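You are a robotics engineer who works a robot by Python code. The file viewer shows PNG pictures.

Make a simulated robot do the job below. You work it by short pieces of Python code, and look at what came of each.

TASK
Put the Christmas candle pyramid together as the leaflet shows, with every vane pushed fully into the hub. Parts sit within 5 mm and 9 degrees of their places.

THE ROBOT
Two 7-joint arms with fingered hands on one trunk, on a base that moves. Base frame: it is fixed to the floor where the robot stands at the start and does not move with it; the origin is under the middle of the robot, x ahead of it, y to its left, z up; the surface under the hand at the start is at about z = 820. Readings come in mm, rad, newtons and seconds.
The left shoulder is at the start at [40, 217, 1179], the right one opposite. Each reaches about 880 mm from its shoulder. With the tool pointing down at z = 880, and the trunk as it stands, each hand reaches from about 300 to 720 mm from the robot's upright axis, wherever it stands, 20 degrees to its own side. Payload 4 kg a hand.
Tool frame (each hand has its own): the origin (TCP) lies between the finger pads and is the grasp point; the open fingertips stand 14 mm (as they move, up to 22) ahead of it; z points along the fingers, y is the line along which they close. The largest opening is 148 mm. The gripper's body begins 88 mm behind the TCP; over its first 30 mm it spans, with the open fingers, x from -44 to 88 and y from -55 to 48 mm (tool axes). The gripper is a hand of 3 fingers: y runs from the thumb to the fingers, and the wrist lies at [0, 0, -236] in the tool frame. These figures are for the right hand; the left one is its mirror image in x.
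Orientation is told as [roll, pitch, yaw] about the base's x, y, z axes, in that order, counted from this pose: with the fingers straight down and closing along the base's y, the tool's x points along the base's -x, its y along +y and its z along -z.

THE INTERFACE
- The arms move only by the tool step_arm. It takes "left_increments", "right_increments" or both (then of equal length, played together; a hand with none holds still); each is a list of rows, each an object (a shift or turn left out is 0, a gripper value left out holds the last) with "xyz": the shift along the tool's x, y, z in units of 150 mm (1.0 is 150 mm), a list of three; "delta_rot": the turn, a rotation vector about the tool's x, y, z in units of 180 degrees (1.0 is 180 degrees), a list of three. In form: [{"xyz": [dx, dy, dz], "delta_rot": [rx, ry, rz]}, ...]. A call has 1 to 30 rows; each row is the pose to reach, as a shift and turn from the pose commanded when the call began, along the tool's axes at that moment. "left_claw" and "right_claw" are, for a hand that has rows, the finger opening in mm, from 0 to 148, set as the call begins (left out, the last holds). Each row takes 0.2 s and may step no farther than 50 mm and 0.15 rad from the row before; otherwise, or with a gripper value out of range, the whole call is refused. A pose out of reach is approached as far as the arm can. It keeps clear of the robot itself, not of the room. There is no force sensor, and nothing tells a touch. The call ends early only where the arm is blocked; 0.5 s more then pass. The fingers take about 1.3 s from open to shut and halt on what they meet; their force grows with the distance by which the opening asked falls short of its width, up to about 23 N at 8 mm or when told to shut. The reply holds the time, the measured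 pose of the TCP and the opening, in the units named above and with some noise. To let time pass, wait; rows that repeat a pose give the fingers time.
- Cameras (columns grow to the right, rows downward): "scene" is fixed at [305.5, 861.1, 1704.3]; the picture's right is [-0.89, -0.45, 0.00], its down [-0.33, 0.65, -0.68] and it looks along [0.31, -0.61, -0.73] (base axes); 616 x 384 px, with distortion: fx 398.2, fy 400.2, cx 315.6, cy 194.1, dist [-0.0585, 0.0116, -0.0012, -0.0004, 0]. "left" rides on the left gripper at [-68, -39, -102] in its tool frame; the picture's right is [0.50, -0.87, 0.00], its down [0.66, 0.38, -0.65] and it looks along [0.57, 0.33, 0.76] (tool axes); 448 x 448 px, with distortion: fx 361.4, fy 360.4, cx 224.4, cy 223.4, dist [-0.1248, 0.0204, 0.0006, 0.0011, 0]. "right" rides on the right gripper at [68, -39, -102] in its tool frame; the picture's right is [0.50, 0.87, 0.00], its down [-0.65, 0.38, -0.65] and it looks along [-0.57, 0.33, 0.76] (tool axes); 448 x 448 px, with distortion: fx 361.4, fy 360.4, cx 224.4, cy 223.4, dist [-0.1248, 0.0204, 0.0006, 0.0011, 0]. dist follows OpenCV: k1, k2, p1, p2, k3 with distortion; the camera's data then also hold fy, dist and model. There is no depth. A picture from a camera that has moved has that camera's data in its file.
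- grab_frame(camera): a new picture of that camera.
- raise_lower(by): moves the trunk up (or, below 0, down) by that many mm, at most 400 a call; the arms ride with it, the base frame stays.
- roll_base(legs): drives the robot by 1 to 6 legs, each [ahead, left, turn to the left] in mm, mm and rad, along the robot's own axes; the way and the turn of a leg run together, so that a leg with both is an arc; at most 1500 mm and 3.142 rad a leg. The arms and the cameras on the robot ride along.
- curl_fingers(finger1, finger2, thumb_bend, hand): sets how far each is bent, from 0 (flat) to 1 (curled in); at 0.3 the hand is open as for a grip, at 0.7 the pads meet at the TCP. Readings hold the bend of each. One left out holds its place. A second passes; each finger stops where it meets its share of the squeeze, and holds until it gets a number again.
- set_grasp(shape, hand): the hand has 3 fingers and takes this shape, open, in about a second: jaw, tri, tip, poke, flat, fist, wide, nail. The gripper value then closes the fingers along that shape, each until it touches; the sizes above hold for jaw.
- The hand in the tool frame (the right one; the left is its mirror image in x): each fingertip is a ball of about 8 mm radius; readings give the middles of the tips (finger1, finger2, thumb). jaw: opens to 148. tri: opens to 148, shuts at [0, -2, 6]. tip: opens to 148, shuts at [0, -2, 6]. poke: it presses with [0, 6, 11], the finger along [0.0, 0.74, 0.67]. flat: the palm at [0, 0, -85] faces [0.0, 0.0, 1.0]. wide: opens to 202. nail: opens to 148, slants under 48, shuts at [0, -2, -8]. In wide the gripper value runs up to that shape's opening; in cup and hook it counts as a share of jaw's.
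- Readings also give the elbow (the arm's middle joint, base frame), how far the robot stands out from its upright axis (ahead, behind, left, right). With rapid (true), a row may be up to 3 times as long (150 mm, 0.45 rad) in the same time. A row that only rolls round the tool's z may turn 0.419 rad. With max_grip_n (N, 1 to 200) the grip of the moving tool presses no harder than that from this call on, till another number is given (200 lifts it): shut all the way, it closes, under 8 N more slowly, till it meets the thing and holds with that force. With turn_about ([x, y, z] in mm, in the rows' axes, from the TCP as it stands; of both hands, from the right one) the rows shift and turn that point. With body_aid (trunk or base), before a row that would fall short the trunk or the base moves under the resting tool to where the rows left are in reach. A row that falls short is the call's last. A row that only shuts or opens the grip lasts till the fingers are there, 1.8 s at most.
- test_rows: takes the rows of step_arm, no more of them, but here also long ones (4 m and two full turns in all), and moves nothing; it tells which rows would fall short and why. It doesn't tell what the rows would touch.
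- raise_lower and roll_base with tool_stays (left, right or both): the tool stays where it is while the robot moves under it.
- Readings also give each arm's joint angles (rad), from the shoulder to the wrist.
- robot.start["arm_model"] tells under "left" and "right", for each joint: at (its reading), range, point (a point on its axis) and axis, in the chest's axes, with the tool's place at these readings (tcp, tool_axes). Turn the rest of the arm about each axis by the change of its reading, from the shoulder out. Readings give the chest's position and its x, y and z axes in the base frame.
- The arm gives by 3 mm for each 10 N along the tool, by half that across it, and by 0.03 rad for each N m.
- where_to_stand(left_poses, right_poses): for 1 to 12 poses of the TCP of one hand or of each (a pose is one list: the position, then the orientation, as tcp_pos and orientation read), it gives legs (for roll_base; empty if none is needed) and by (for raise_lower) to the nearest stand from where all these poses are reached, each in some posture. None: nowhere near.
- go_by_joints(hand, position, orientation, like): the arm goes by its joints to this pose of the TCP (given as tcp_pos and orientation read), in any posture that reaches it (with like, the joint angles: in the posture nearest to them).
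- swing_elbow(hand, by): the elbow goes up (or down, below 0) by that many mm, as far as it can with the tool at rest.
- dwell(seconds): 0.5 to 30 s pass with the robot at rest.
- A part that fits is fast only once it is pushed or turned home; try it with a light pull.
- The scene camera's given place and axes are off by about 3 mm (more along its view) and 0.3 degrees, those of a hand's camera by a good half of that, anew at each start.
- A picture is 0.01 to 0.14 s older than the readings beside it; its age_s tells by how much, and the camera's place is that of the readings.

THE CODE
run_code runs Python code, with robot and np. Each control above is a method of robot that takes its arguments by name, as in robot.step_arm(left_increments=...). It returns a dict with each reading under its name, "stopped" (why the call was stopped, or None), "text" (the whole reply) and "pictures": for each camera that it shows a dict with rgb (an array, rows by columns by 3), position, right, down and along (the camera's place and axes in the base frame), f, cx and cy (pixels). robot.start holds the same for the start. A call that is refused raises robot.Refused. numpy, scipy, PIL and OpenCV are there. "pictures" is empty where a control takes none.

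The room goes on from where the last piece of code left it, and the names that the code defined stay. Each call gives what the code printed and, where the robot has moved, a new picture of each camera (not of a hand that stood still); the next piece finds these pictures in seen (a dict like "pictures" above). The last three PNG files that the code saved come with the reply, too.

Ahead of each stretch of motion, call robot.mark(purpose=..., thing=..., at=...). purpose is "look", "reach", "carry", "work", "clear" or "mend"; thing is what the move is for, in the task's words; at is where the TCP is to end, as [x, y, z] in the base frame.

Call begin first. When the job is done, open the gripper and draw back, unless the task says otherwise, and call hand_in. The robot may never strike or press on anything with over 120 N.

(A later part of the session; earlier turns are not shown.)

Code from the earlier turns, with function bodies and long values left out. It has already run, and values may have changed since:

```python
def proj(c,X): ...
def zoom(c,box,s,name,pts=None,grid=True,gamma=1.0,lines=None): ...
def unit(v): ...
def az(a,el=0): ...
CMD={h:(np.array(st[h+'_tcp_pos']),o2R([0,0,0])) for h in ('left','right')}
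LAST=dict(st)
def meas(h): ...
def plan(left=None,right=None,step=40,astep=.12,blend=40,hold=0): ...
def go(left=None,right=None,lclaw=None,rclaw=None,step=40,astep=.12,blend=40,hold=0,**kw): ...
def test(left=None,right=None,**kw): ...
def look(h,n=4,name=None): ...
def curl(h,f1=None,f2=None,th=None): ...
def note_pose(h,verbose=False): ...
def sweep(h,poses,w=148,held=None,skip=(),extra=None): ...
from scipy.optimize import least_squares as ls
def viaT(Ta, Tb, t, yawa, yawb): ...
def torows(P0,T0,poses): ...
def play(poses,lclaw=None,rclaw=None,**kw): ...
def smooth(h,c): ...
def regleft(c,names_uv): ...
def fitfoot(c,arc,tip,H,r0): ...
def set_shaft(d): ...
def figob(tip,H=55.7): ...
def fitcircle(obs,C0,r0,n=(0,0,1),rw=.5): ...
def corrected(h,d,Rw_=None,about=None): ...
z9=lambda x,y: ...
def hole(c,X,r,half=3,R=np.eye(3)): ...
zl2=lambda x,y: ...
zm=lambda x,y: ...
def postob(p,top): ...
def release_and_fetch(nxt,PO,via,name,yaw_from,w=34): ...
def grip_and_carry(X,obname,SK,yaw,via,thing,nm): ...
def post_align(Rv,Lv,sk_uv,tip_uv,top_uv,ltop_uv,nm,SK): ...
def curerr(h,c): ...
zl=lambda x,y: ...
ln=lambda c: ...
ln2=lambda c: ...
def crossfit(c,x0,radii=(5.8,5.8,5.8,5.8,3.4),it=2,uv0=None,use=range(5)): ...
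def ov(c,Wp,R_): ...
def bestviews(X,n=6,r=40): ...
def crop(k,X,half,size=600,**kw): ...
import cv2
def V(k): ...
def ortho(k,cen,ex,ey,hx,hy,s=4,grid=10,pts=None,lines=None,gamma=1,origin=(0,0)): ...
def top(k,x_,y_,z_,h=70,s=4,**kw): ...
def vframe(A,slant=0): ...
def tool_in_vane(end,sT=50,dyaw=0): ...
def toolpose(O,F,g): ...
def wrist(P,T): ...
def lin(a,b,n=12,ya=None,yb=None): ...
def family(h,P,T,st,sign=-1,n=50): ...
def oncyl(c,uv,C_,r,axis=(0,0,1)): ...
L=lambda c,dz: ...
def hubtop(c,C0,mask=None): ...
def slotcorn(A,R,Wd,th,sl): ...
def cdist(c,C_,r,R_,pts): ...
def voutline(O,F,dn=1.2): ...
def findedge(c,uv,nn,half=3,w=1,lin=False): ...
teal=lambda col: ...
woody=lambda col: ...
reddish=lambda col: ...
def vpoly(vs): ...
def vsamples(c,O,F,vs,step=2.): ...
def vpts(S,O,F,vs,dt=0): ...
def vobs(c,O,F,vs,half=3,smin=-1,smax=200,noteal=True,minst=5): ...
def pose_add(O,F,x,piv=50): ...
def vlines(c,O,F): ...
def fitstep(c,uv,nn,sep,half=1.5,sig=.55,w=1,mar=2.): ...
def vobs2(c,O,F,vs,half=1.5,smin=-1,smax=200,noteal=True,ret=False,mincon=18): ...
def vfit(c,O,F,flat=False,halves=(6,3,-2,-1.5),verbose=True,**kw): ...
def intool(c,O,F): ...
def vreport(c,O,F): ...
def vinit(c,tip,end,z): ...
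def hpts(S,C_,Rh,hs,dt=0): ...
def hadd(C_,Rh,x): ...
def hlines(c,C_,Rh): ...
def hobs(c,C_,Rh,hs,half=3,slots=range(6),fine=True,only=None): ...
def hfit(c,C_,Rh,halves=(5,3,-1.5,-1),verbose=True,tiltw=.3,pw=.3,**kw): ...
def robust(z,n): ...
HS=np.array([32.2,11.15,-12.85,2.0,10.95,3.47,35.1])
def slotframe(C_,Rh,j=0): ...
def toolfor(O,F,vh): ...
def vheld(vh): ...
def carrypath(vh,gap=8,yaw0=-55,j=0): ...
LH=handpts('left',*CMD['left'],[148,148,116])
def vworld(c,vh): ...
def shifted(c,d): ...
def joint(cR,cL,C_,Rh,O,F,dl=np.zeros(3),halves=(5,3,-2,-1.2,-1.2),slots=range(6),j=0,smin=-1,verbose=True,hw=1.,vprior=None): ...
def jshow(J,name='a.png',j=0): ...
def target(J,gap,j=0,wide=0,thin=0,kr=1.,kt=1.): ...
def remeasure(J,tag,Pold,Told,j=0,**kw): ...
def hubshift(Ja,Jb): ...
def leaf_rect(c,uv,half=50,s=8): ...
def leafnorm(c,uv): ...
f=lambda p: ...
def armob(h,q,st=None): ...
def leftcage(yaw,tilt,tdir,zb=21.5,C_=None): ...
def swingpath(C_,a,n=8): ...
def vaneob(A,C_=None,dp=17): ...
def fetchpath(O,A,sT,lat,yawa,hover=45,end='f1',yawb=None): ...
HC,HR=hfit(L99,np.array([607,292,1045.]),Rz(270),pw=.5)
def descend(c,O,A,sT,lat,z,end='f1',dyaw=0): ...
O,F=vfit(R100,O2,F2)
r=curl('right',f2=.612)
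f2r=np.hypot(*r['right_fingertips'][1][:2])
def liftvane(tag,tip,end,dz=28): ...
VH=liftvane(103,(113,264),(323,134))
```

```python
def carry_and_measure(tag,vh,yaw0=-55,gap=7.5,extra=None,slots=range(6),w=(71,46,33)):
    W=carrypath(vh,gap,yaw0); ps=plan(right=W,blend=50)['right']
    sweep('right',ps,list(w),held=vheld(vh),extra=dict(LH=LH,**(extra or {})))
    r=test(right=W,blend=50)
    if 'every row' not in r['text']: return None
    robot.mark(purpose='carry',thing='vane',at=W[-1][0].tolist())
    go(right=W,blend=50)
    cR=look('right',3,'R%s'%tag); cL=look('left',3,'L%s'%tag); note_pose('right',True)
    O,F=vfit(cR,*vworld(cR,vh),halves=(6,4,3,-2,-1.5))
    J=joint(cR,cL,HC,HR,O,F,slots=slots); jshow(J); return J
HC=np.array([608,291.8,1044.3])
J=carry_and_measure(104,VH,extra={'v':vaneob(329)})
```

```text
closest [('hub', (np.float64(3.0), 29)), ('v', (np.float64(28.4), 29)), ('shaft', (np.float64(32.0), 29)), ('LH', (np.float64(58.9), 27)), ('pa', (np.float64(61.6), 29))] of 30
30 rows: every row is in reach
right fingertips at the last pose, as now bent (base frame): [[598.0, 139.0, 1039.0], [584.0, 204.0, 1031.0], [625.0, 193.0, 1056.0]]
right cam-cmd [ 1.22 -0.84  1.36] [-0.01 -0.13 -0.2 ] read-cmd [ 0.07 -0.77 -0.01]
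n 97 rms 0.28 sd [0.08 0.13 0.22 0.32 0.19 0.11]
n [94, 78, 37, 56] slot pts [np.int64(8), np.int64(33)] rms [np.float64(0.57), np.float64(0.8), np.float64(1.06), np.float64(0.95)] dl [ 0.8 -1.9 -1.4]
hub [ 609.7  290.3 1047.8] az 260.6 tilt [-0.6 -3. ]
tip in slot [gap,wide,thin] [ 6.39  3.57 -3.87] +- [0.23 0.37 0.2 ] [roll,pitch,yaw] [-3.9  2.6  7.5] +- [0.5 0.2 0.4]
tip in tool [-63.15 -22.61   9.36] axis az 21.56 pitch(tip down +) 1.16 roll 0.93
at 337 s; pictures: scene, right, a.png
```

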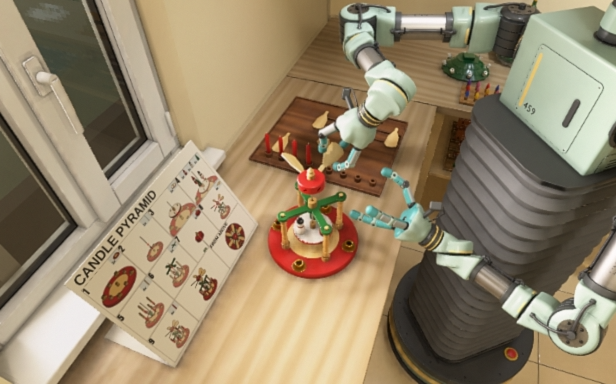

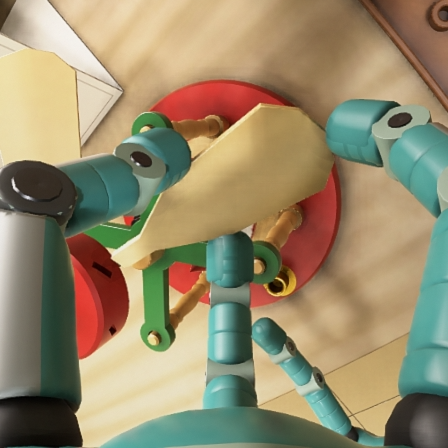

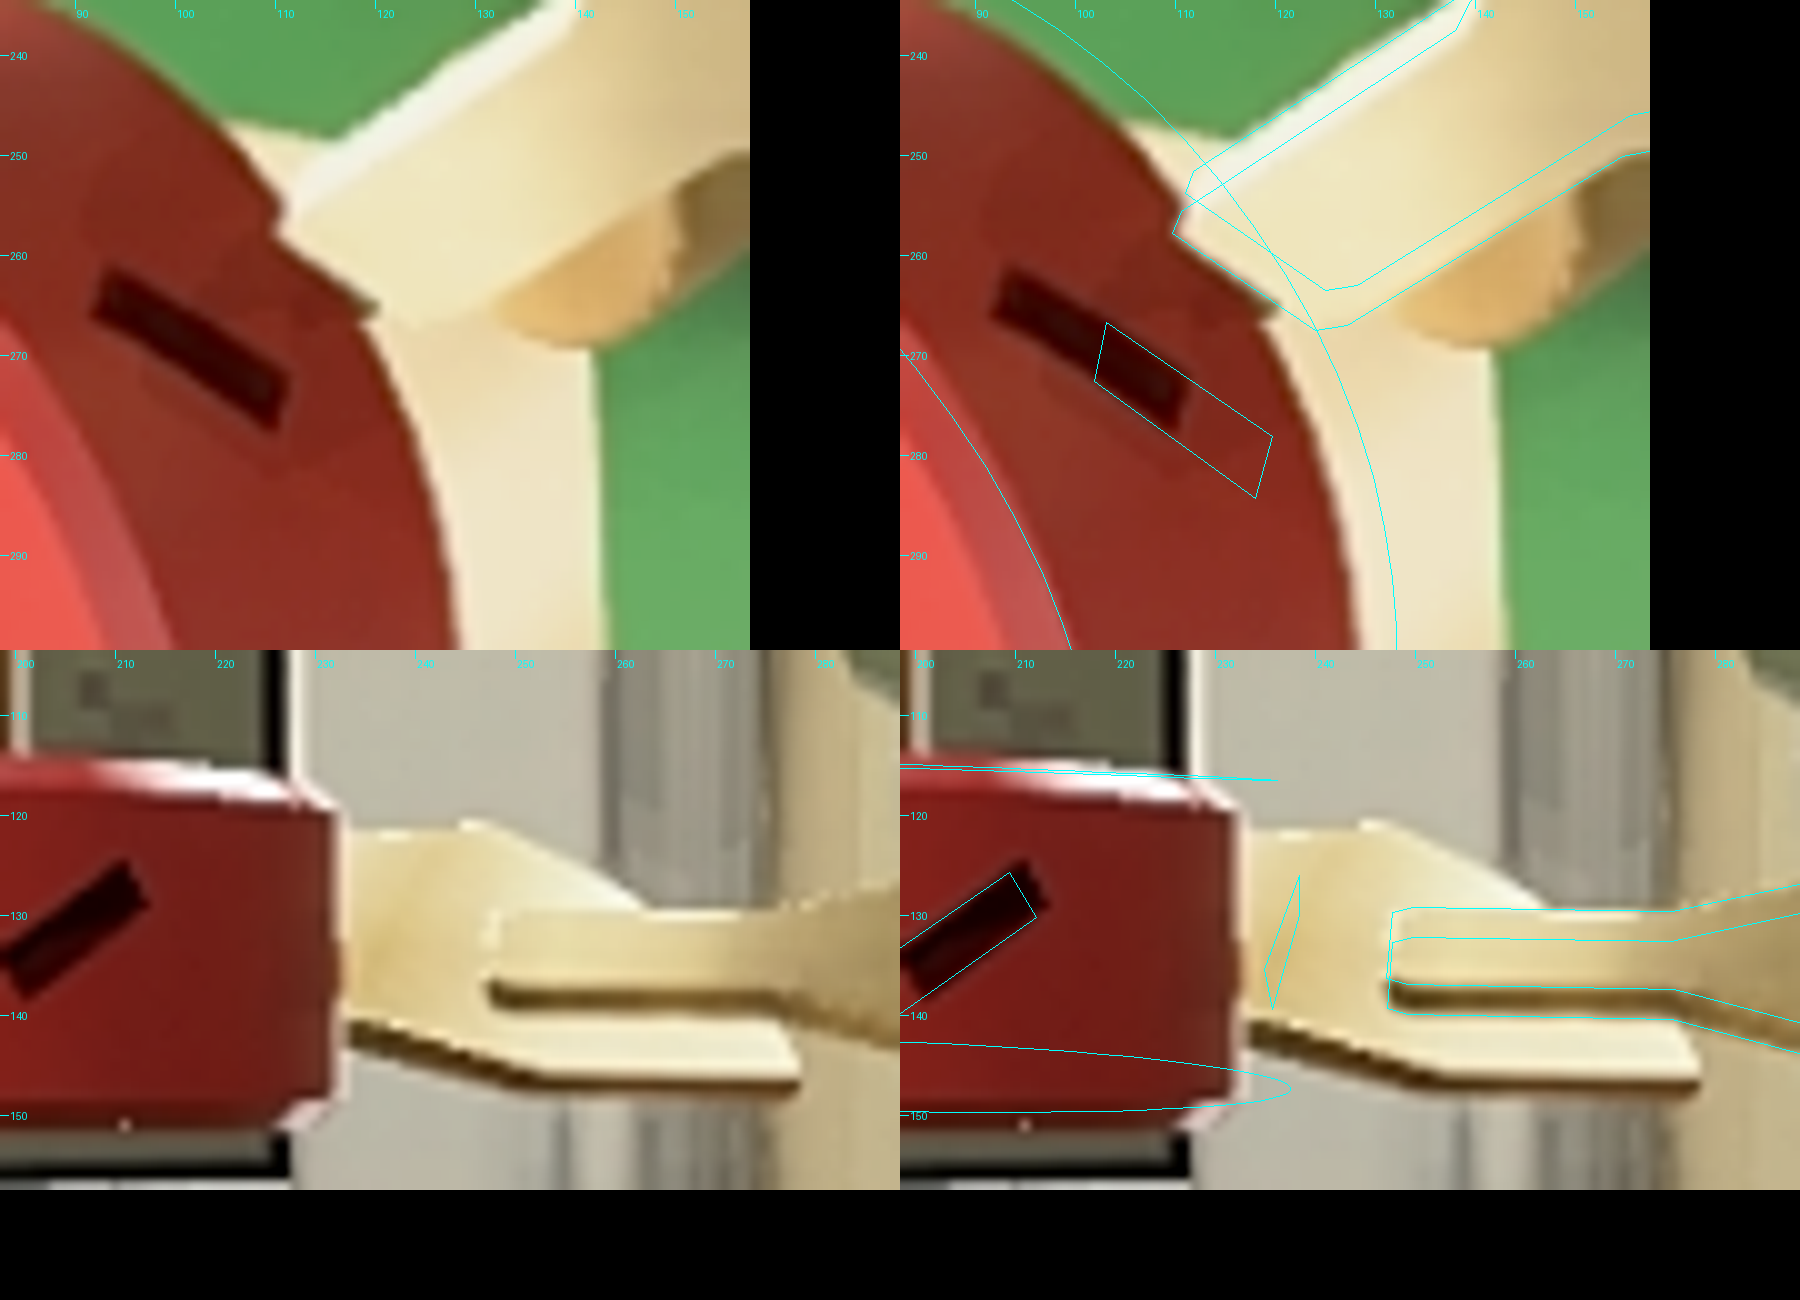

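```python
from scipy import ndimage as ndi
def slotblob(c,C_,Rh,j,R=13):
    q=proj(c,hpts(np.array([(10+e,60*j,0) for e in range(4)]),C_,Rh,HS)); u=q.mean(0); area=abs(cv2.contourArea(q.astype(np.float32)))
    x0,y0=max(int(u[0])-28,0),max(int(u[1])-28,0); sub=c['rgb'][y0:y0+57,x0:x0+57].astype(float)
    red=(sub[...,1]<.55*sub[...,0]+6); bg=ndi.grey_closing(sub[...,0],size=(11,11)); m=red&(sub[...,0]<.72*bg)&(ndi.grey_closing(sub[...,1],size=(11,11))<.62*bg)
    lab,n=ndi.label(m); best=None
    for k in range(1,n+1):
        a=(lab==k).sum(); cy,cx=ndi.center_of_mass(lab==k); p=np.array([cx+x0,cy+y0]); d=np.linalg.norm(p-u)
        if .6*area<a<1.5*area and d<R and (best is None or d<best[0]): best=(d,p)
    return None if best is None else best[1]
def hinit(cR,cL,C_,Rh,slots=range(6)):
    obs=[]
    for i,c in enumerate((cR,cL)):
        if c is None: continue
        for j in slots:
            u=Rh@az(60*j)
            if u@unit(c['position']-C_-u*HS[0])>.3:
                p=slotblob(c,C_,Rh,j)
                if p is not None: obs.append((i,j,p))
    def f(x):
        Cn,Rn=hadd(C_,Rh,x[:6])
        return np.r_[np.concatenate([(proj((cR,cL)[i],hpts(np.array([(10+e,60*j,0) for e in range(4)]),Cn,Rn,HS)+i*x[6:9]).mean(0)-p)/.4 for i,j,p in obs]),x[:3]/2,x[3:6]/[2,2,6],x[6:9]/1.2]
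    s=ls(f,np.zeros(9)); print('blobs',[(i,j) for i,j,p in obs],s.x.round(1),(s.fun[:2*len(obs)]*.4).round(1))
    return (*hadd(C_,Rh,s.x[:6]),s.x[6:9])
C1,R1,dl=hinit(R104,L104,HC,HR,slots=(0,4,5))
J=joint(R104,L104,C1,R1,J['O'],J['F'],dl,halves=(2.5,-1.5,-1.2,-1.2),slots=(0,4,5)); jshow(J)
```

```text
blobs [(0, 0), (1, 4), (1, 5)] [ 0.4  1.8  2.   0.1 -1.   3.2  0.3 -0.8 -0.8] [ 0.1 -0.1 -0.1  0.1  0.1 -0.1]
n [94, 79, 98, 77] slot pts [np.int64(34), np.int64(36)] rms [np.float64(0.57), np.float64(0.77), np.float64(0.46), np.float64(0.39)] dl [ 0.3 -1.7 -1.5]
hub [ 609.3  293.9 1046.4] az 269.9 tilt [ 3.5 -1.1]
tip in slot [gap,wide,thin] [10.27 -1.12 -0.21] +- [0.15 0.1  0.14] [roll,pitch,yaw] [-0.  -0.9 -1.4] +- [0.3 0.1 0.2]
tip in tool [-63.1  -22.64   9.27] axis az 21.57 pitch(tip down +) 1.16 roll 0.96
at 337 s; pictures: a.png
```

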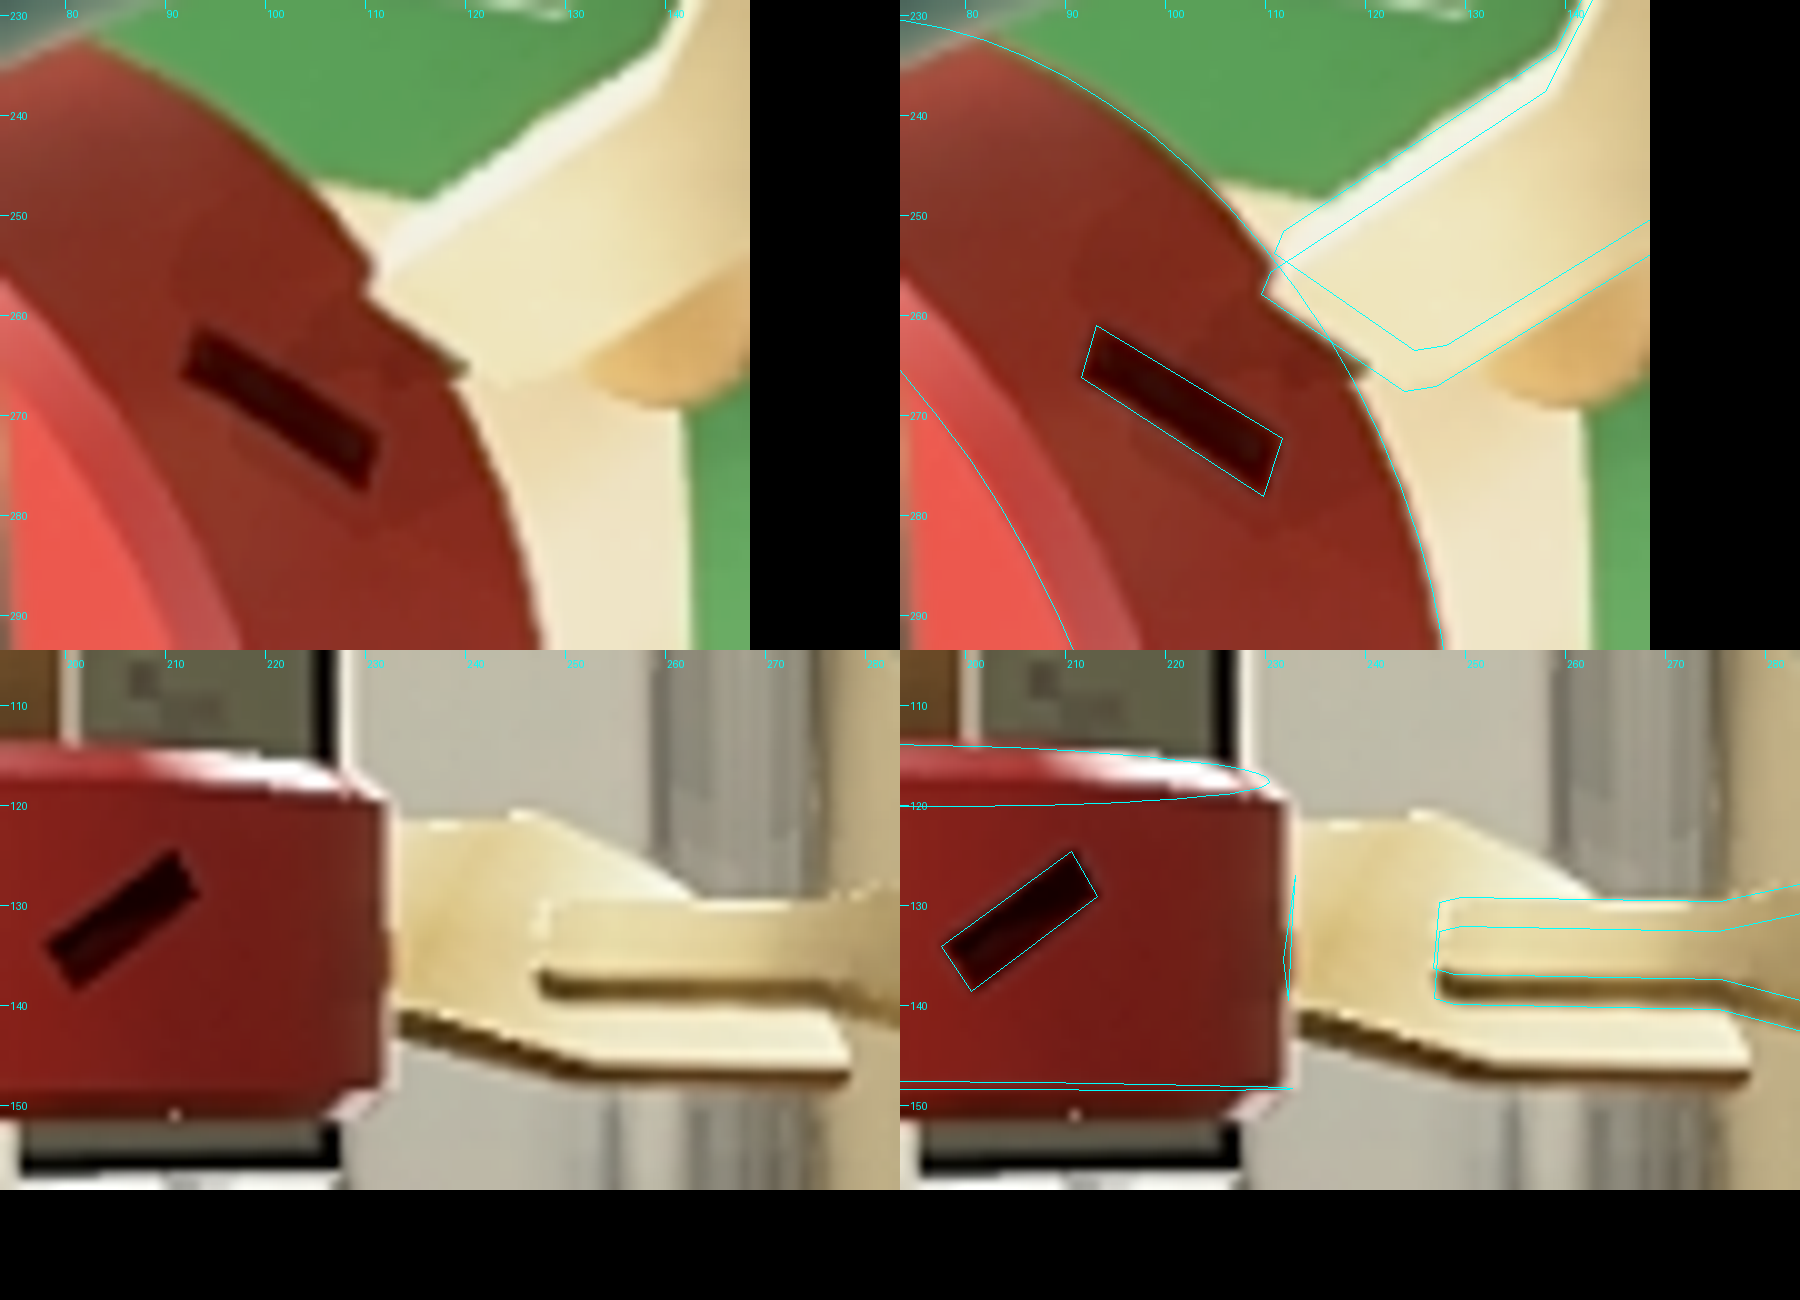

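```python
def remeasure(J,tag,slots=range(6),blob=True,dC=np.zeros(3),**kw):
    cR=look('right',3,'R%s'%tag); cL=look('left',3,'L%s'%tag)
    O,F=vworld(cR,intool(J['cR'],J['O'],J['F'])); 
    try: O,F=vfit(cR,O,F,halves=(4,2.5,-1.5),verbose=False,smin=kw.get('smin',-1))
    except Exception as e: print(e)
    C1,R1,dl=hinit(cR,cL,J['C']+dC,J['Rh'],slots)
    Jn=joint(cR,cL,C1,R1,O,F,dl,halves=(3,2.5,-1.5,-1.2,-1.2),slots=slots,**kw); print('t',LAST['time']); return Jn
def lineup(J,tag,slots,gap=3,thin=-.2,fade=.4):
    P1,T1,Fs=target(J,gap,thin=thin); er=curerr('right',J['cR']); P1=P1+fade*er
    robot.mark(purpose='carry',thing='vane',at=P1.tolist())
    go(right=[(P1,T1,3)],astep=.03)
    Jn=remeasure(J,tag,slots); jshow(Jn); return Jn
SL=(0,4,5)
J=lineup(J,105,SL)
```

```text
blobs [(0, 0), (1, 4), (1, 5)] [-0.7 -2.2 -1.7  0.1  0.1 -1.1 -0.  -0.1  0.1] [-0.  0.  0. -0. -0.  0.]
n [92, 78, 93, 77] slot pts [np.int64(29), np.int64(36)] rms [np.float64(0.78), np.float64(0.71), np.float64(0.42), np.float64(0.38)] dl [ 1.4  1.2 -0.7]
hub [ 607.9  291.1 1045.6] az 270.1 tilt [ 3.4 -1. ]
tip in slot [gap,wide,thin] [ 3.37 -1.46 -0.99] +- [0.15 0.09 0.13] [roll,pitch,yaw] [-0.3 -0.1 -0. ] +- [0.3 0.1 0.2]
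tip in tool [-63.1  -22.61   9.27] axis az 21.58 pitch(tip down +) 1.1 roll 1.04
t 338.0
at 338 s; pictures: scene, right, a.png
```

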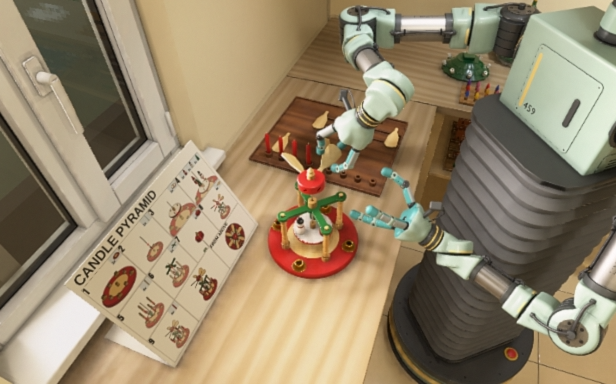

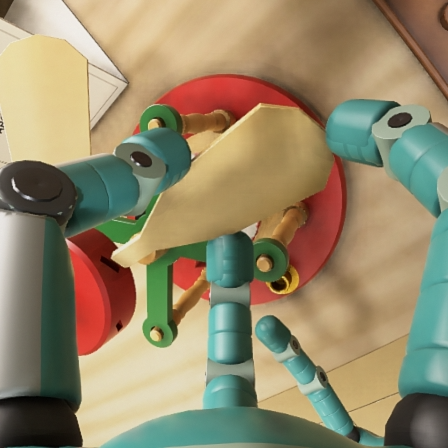

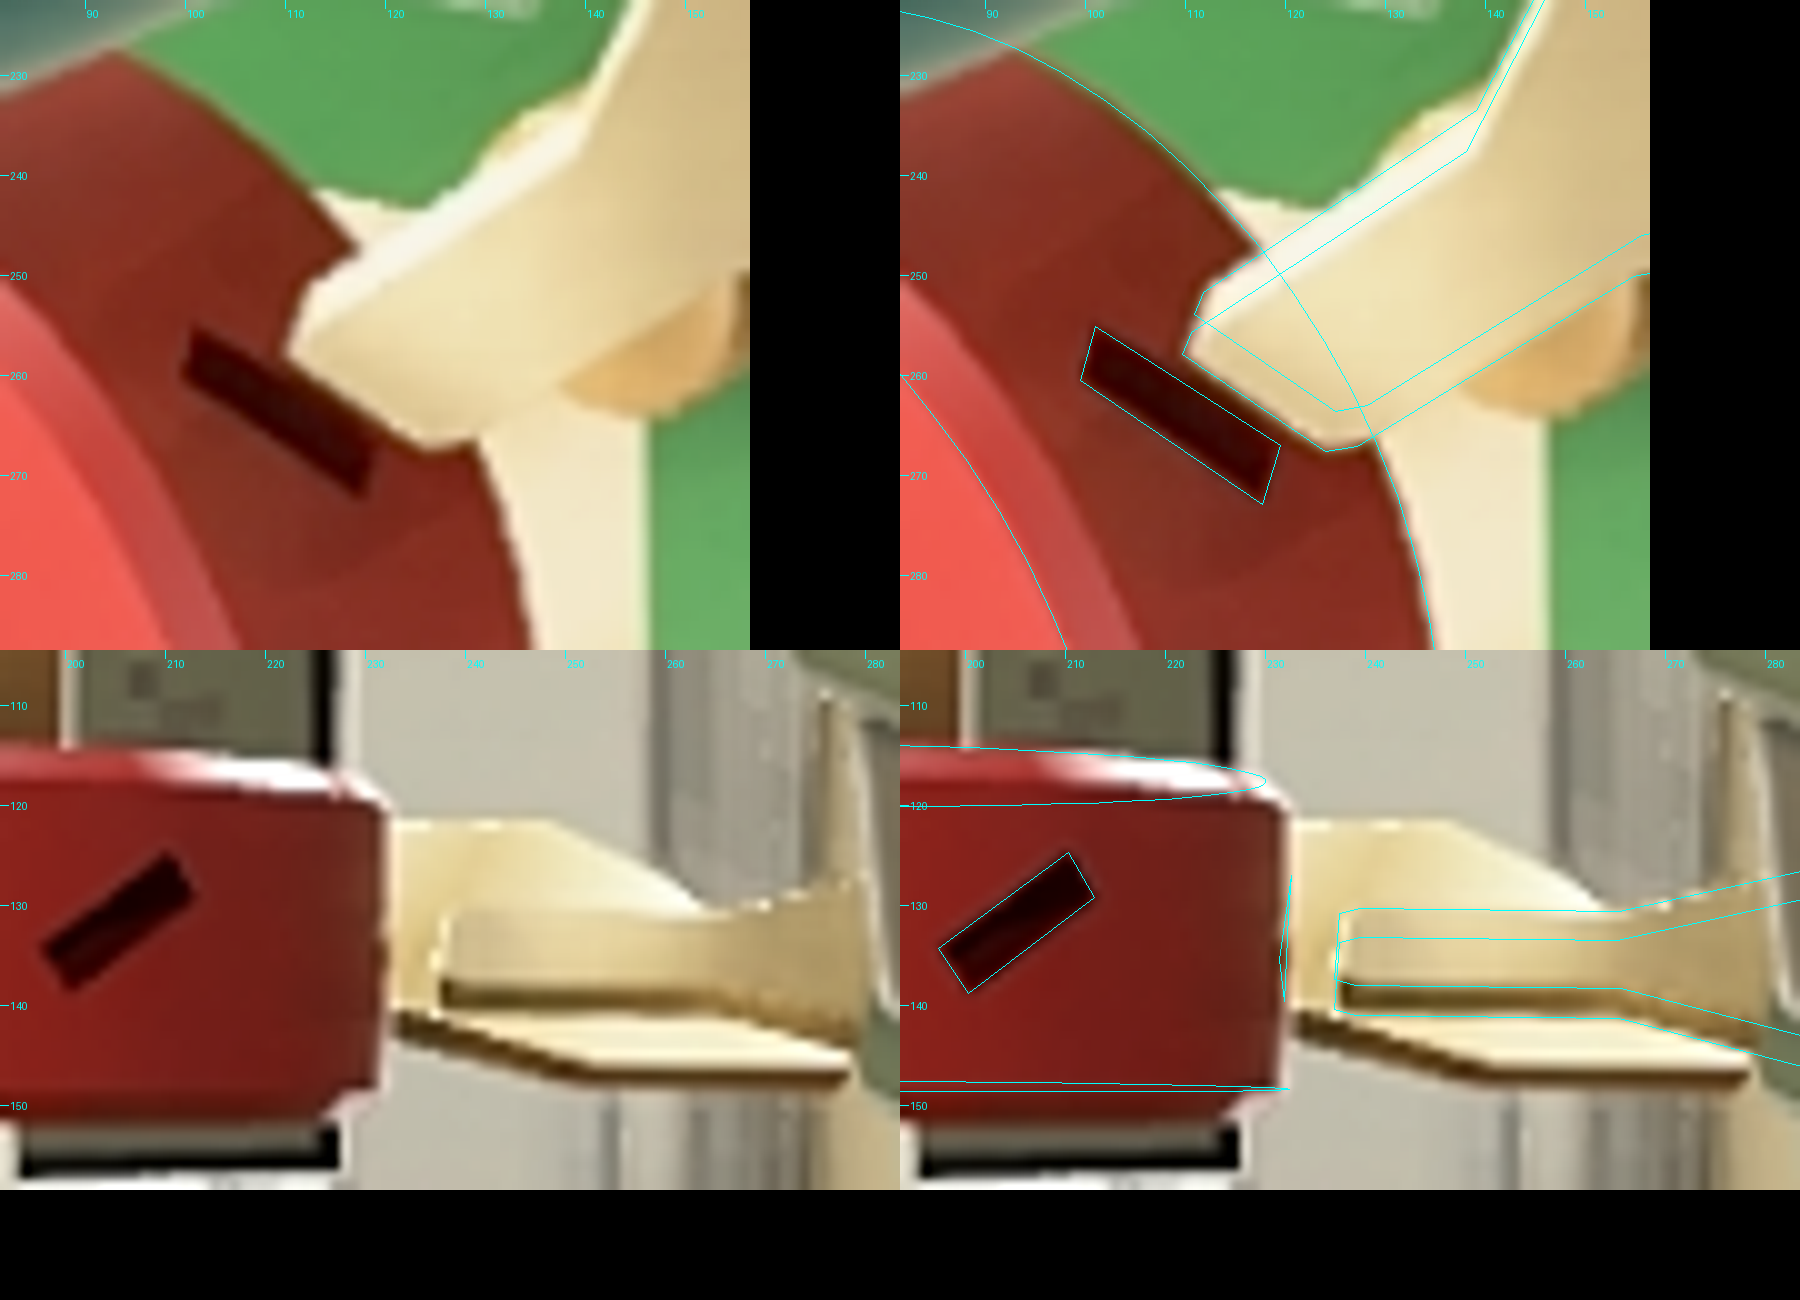

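```python
J=lineup(J,106,SL,gap=1.4,fade=0)
```

```text
blobs [(0, 0), (1, 4), (1, 5)] [-0.4  2.1  0.9 -0.8 -1.   2.6  0.  -0.3 -0.7] [ 0.1 -0.   0.   0.  -0.  -0.1]
n [95, 86, 81, 72] slot pts [np.int64(17), np.int64(31)] rms [np.float64(0.58), np.float64(0.93), np.float64(0.45), np.float64(0.39)] dl [ 0.4 -1.2 -0.6]
hub [ 608.7  293.6 1045.5] az 269.9 tilt [ 3.2 -1.1]
tip in slot [gap,wide,thin] [ 0.74 -0.37 -0.34] +- [0.14 0.1  0.14] [roll,pitch,yaw] [-0.3  0.2  0.1] +- [0.3 0.2 0.2]
tip in tool [-63.17 -22.55   9.44] axis az 21.57 pitch(tip down +) 1.13 roll 0.7
t 338.5
at 339 s; pictures: scene, a.png
```

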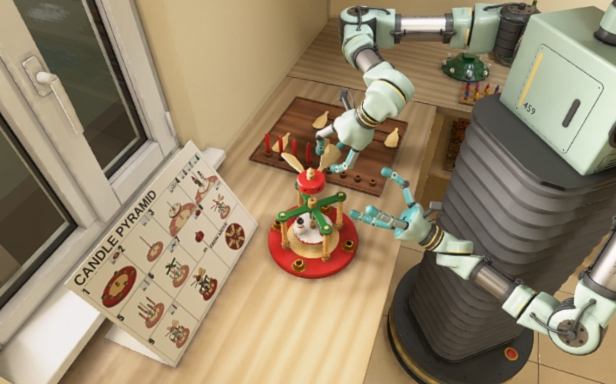

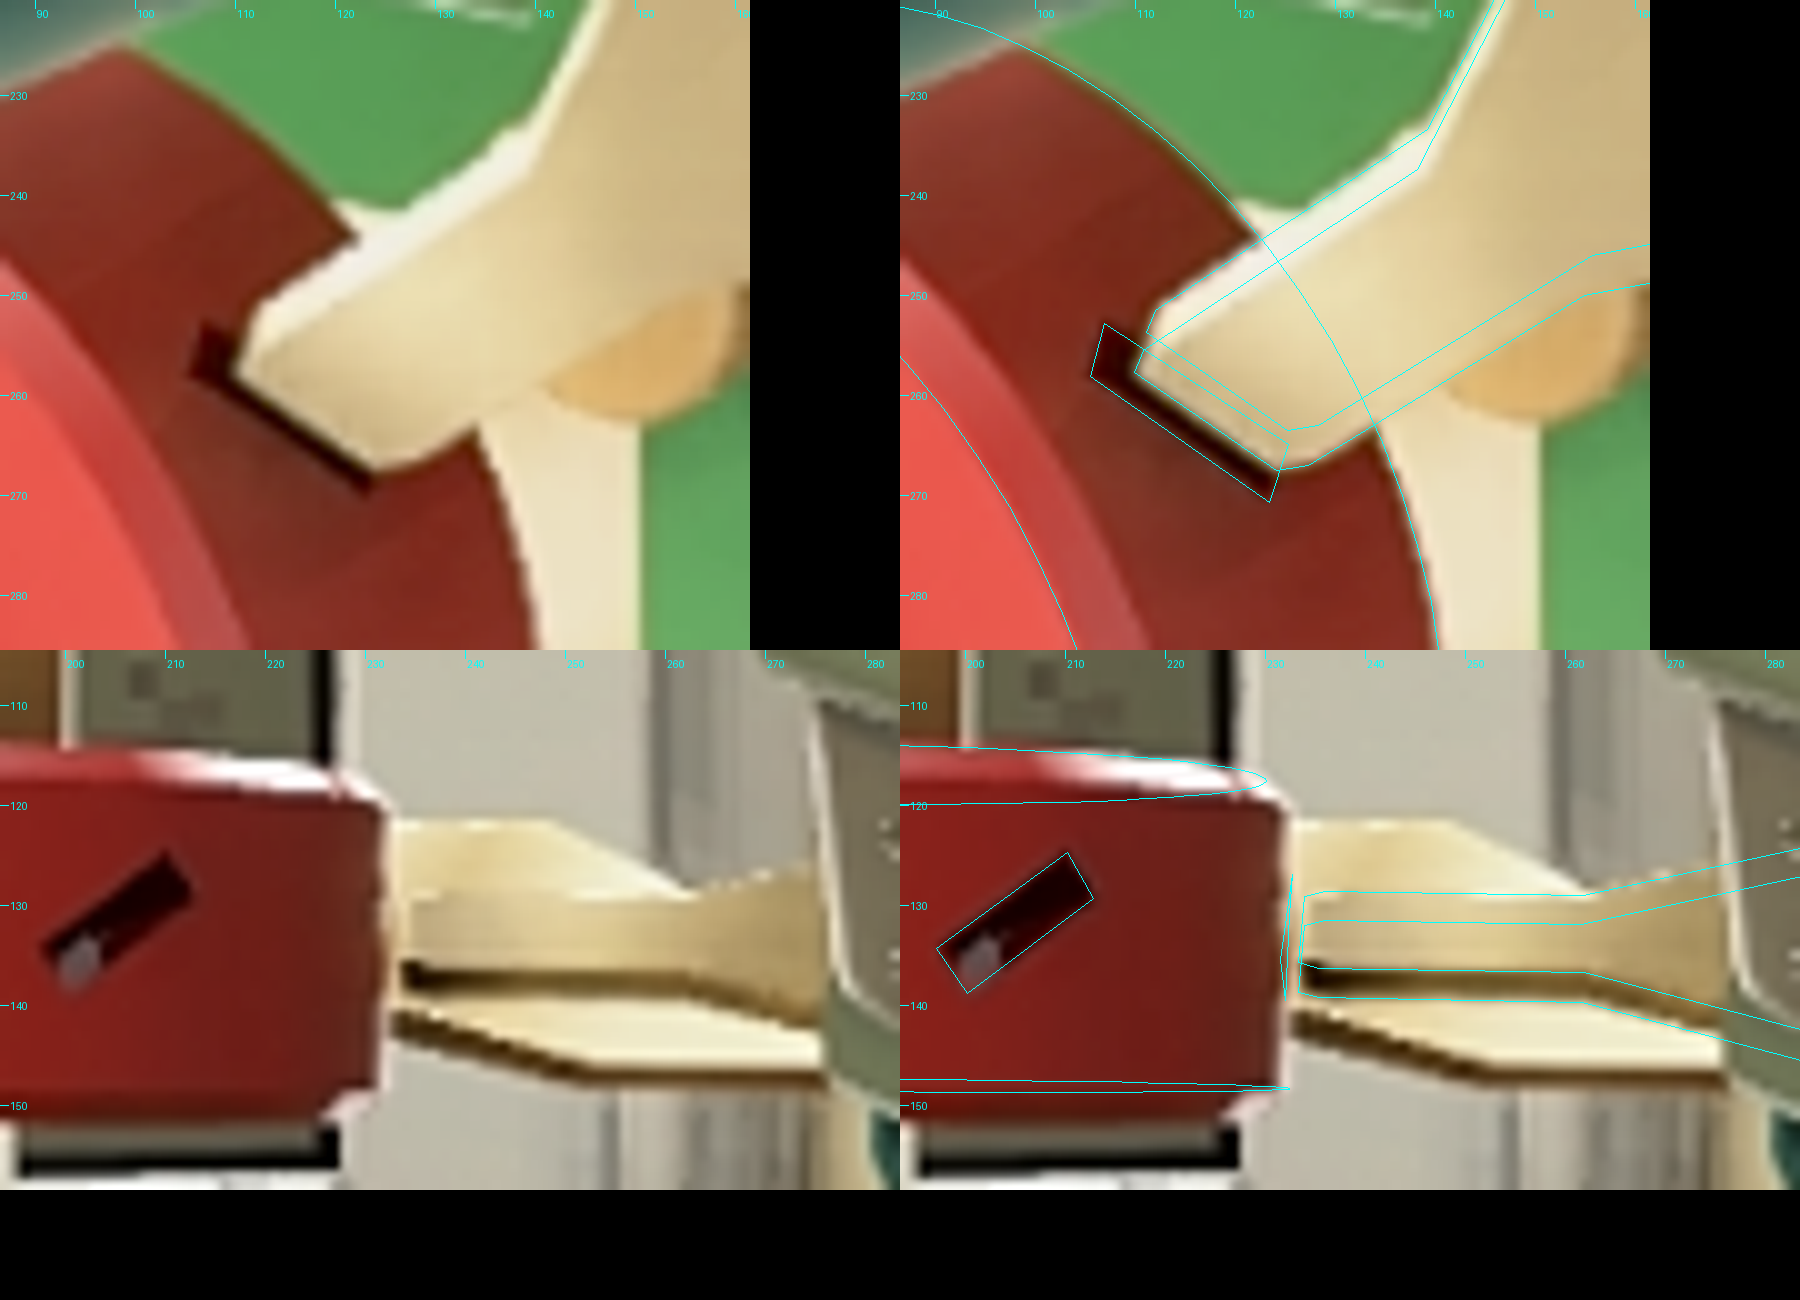

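```python
def hubmove(Ja,Jb): return (Jb['C']+Jb['dl']-Jb['cL']['position'])-(Ja['C']+Ja['dl']-Ja['cL']['position'])
def pushin(J,tag,slots,first=8,total=19.5,wide=0,thin=-.2):
    P0,T0=CMD['right']; P1,_,Fs=target(J,-.5,kr=0,wide=wide,thin=thin); P2,_,_=target(J,-first,kr=0,wide=wide,thin=thin)
    robot.mark(purpose='work',thing='vane',at=(P2-Fs[:,0]*(total-first)).tolist())
    go(right=[(P1,T0,.9),(P2,T0,1.8)],blend=.1)
    s2=[j for j in slots if j]; Ja=remeasure(J,tag,s2,smin=first+2); mv=hubmove(J,Ja); print('hub moved',mv.round(1))
    if mv[1]>3.5 or Ja['e'][0]>-4: jshow(Ja); return Ja
    go(right=[(CMD['right'][0]-Fs[:,0]*(total-first),T0,2)])
    Jb=remeasure(Ja,tag+1,s2,smin=21,dC=np.array([0,2.,0])); print('hub moved',hubmove(J,Jb).round(1)); jshow(Jb); return Jb
J0=J; J=pushin(J0,107,SL)
```

```text
blobs [(1, 4), (1, 5)] [-0.3  0.8 -0.1 -1.3 -0.  -1.9 -0.1  0.3 -0. ] [ 0.  -0.1 -0.   0.1]
n [68, 79, 38, 73] slot pts [np.int64(0), np.int64(33)] rms [np.float64(0.58), np.float64(0.9), np.float64(0.84), np.float64(0.64)] dl [-2.8 -0.2  0.3]
hub [ 610.   293.5 1045.4] az 265.5 tilt [2.3 0. ]
tip in slot [gap,wide,thin] [-8.5   1.11 -1.4 ] +- [0.24 0.22 0.19] [roll,pitch,yaw] [-2.   3.3  3.3] +- [0.4 0.3 0.5]
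tip in tool [-63.36 -22.12  10.2 ] axis az 21.42 pitch(tip down +) 1.34 roll 0.05
t 340.5
hub moved [-2.   1.   0.7]
blobs [(1, 4), (1, 5)] [-2.5  3.4 -0.2 -1.  -0.1  2.8 -0.9  1.2 -0.1] [ 0.4 -0.1 -0.3  0.1]
n [62, 55, 39, 75] slot pts [np.int64(0), np.int64(36)] rms [np.float64(0.61), np.float64(0.75), np.float64(0.88), np.float64(0.64)] dl [-2.   0.5  0.2]
hub [ 607.1  299.4 1045.2] az 268.6 tilt [1.3 1.3]
tip in slot [gap,wide,thin] [-12.54   1.1   -1.47] +- [0.23 0.21 0.23] [roll,pitch,yaw] [-2.7  2.9 -0. ] +- [0.4 0.3 0.5]
tip in tool [-63.07 -21.92   9.91] axis az 21.4 pitch(tip down +) 1.04 roll 0.38
t 342.2
hub moved [-4.1  7.7  0.5]
at 342 s; pictures: scene, right, a.png
```

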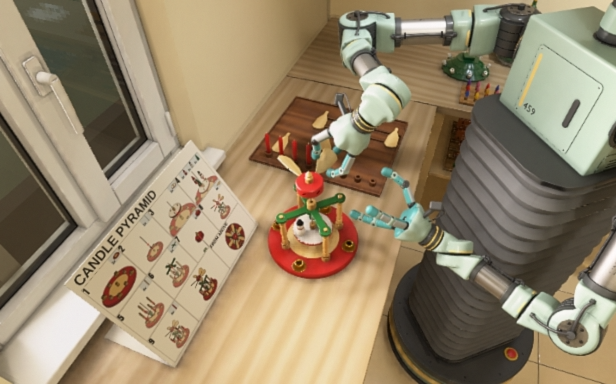

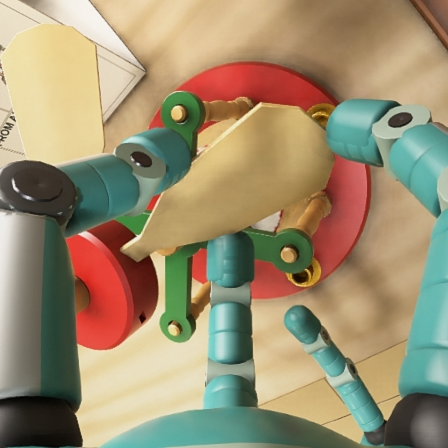

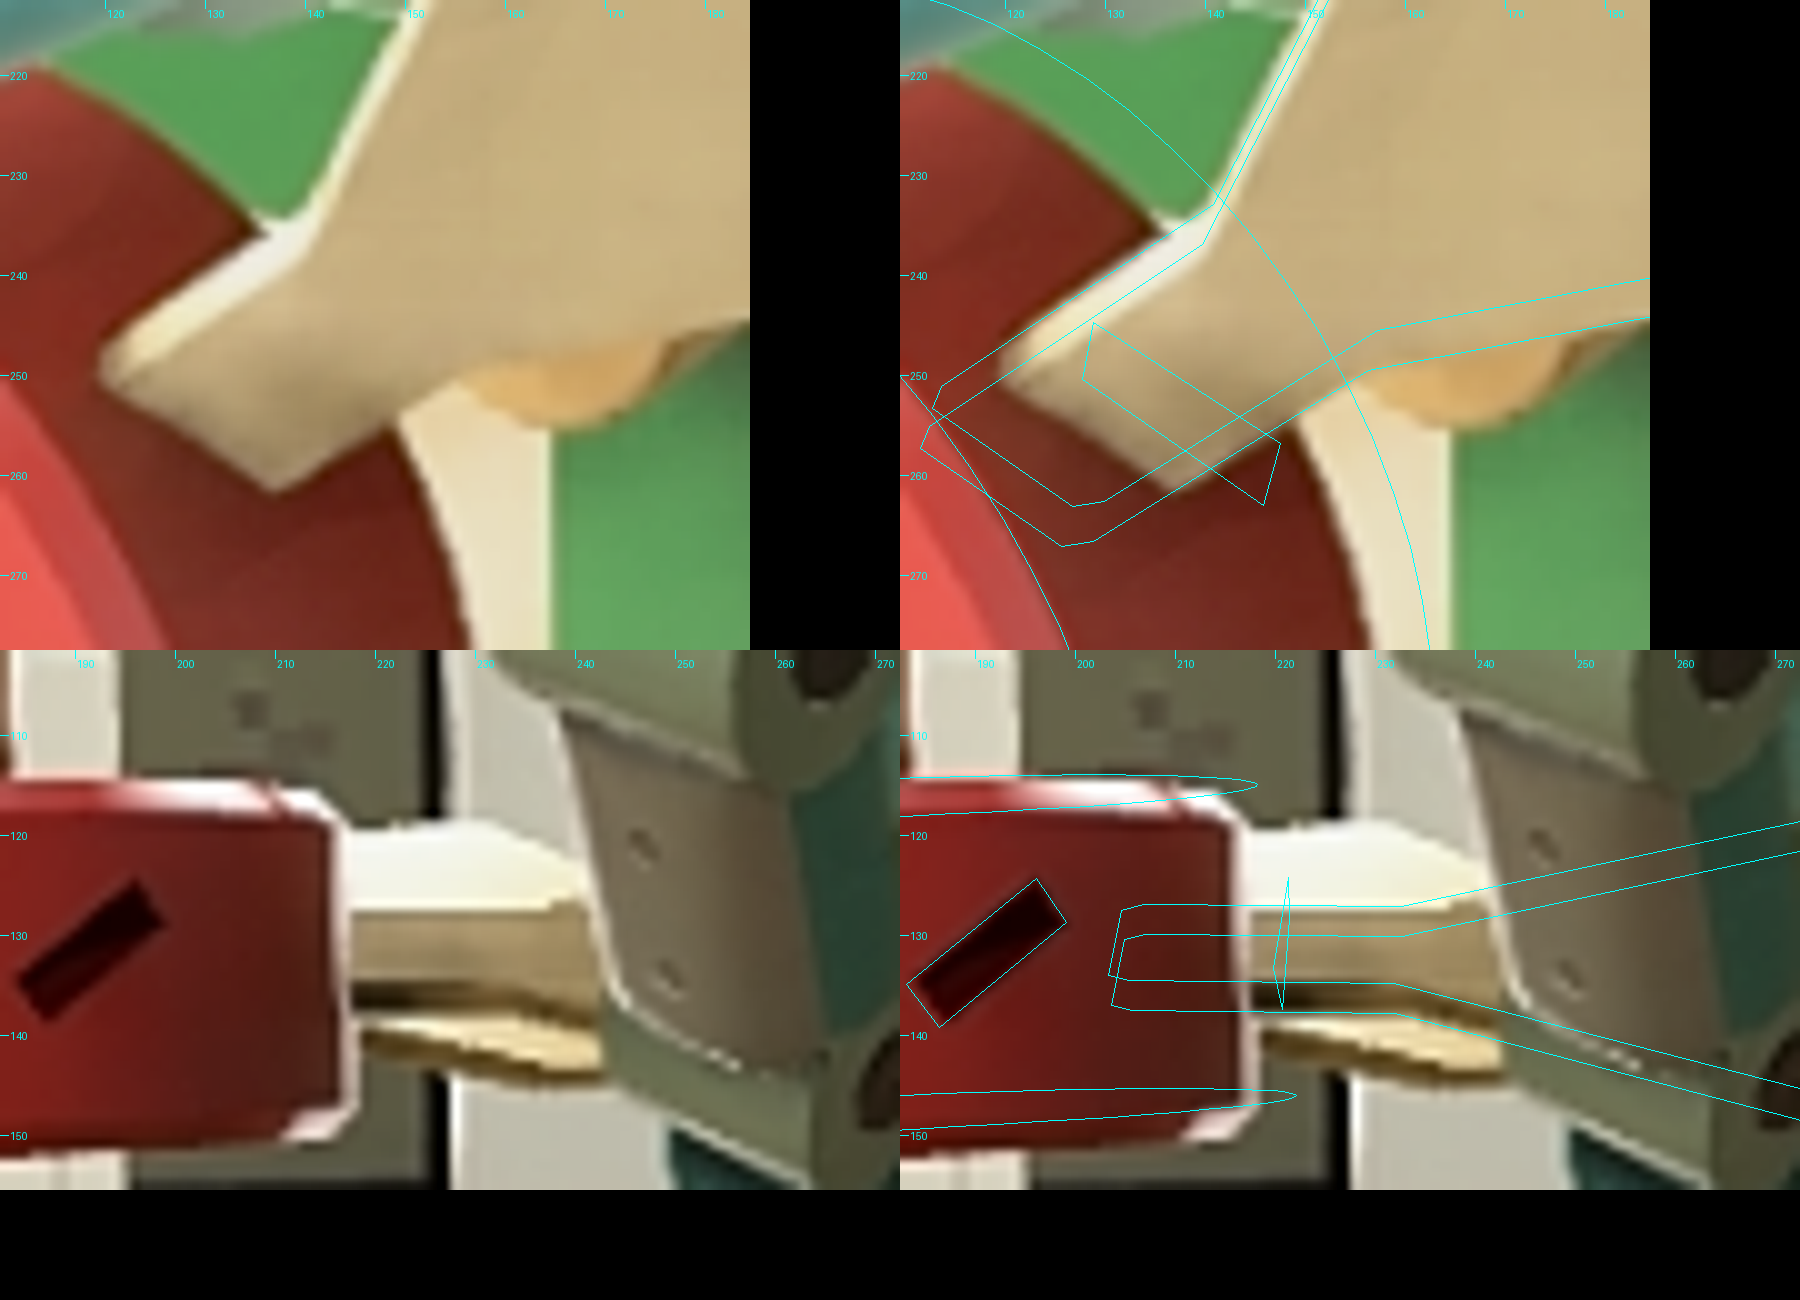

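```python
def knobcol(c,C_,Rh,z):
    u=proj(c,C_+Rh@[0,0,z]); v=int(round(u[1])); x0=int(u[0])-32; row=c['rgb'][v-1:v+2,x0:x0+65].astype(float).mean(0)
    m=(row[:,0]-row[:,2]>35)|(row.min(1)>215); lab,n=ndi.label(m)
    k=min((k for k in range(1,n+1) if 12<(lab==k).sum()<34),key=lambda k:abs(np.where(lab==k)[0].mean()-32),default=None)
    if k is None: return None
    i=np.where(lab==k)[0]; return x0+(i[0]+i[-1])/2
def hinit(cR,cL,C_,Rh,slots=range(6),verbose=True):
    kc=knobcol(cL,C_,Rh,33)
    if kc is not None: C_=C_+np.cross(cL['along'],[0,0,1])*(kc-proj(cL,C_+Rh@[0,0,33])[0])*np.linalg.norm(C_-cL['position'])/385
    obs=[]
    for i,c in enumerate((cR,cL)):
        if c is None: continue
        for j in slots:
            u=Rh@az(60*j)
            if u@unit(c['position']-C_-u*HS[0])>.3:
                p=slotblob(c,C_,Rh,j)
                if p is not None: obs.append((i,j,p))
    ks=[(z,knobcol(cL,C_,Rh,z)) for z in(33,22)]; ks=[k for k in ks if k[1] is not None]
    def f(x):
        Cn,Rn=hadd(C_,Rh,x[:6])
        return np.r_[np.array([(proj((cR,cL)[i],hpts(np.array([(10+e,60*j,0) for e in range(4)]),Cn,Rn,HS)+i*x[6:9]).mean(0)-p)/.4 for i,j,p in obs]).ravel(),[(proj(cL,Cn+Rn@[0,0,z]+x[6:9])[0]-u)/.5 for z,u in ks],x[:3]/[2,3,2],x[3:6]/[2,2,6],x[6:9]/1.2]
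    s=ls(f,np.zeros(9))
    if verbose: print('blobs',[(i,j) for i,j,p in obs],ks,s.x.round(1),(s.fun[:2*len(obs)+len(ks)]*.4).round(1))
    return (*hadd(C_,Rh,s.x[:6]),s.x[6:9])
def refit_j(J,slots,Jh=None,**kw):
    Jh=Jh or J; C1,R1,dl=hinit(J['cR'],J['cL'],Jh['C'],Jh['Rh'],slots)
    return joint(J['cR'],J['cL'],C1,R1,J['O'],J['F'],dl,halves=(3,2.5,-1.5,-1.2,-1.2),slots=slots,**kw)
J=refit_j(J,(4,5),J0,smin=12); print(hubmove(J0,J)); jshow(J)
O,F=vfit(R107,*vworld(R107,intool(J0['cR'],J0['O'],J0['F'])),halves=(3,-1.5),smin=10)
Ja=refit_j(dict(J0,cR=R107,cL=L107,O=O,F=F),(4,5),smin=10); print(hubmove(J0,Ja)); jshow(Ja,'b.png')
```

```text
blobs [(1, 4), (1, 5)] [(33, np.float64(170.0)), (22, np.float64(171.0))] [ 0.4 -0.6 -0.6 -2.1 -0.5  5.3  0.1 -0.1 -0.2] [-0.1 -0.1  0.   0.   0.1 -0.1]
n [77, 62, 82, 78] slot pts [np.int64(16), np.int64(36)] rms [np.float64(0.6), np.float64(0.46), np.float64(0.39), np.float64(0.43)] dl [ 1.7 -0.5 -0.6]
hub [ 606.4  303.3 1045.2] az 273.2 tilt [2.8 1.7]
tip in slot [gap,wide,thin] [-8.44  0.4  -0.52] +- [0.17 0.11 0.14] [roll,pitch,yaw] [-0.5  0.6 -3.9] +- [0.3 0.2 0.2]
tip in tool [-62.92 -22.05   9.45] axis az 21.3 pitch(tip down +) 1.14 roll 0.92
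[-1.13 10.53 -0.41]
n 79 rms 0.29 sd [0.08 0.12 0.21 0.34 0.2  0.13]
blobs [(1, 4), (1, 5)] [(33, np.float64(181.0)), (22, np.float64(182.0))] [ 0.8 -0.6 -0.  -1.4 -0.3  1.6  0.3 -0.1 -0. ] [-0.2  0.   0.1 -0.   0.2 -0.2]
n [78, 78, 79, 74] slot pts [np.int64(15), np.int64(33)] rms [np.float64(0.62), np.float64(0.8), np.float64(0.45), np.float64(0.41)] dl [ 0.9 -1.3 -0.4]
hub [ 609.3  297.4 1045.3] az 270.0 tilt [3.6 0.4]
tip in slot [gap,wide,thin] [-4.46  0.33 -0.3 ] +- [0.17 0.11 0.15] [roll,pitch,yaw] [ 0.   1.1 -0.7] +- [0.3 0.2 0.2]
tip in tool [-63.18 -22.36   9.69] axis az 21.43 pitch(tip down +) 1.32 roll 0.7
[ 1.1   3.71 -0.04]
at 342 s; pictures: a.png, b.png
```

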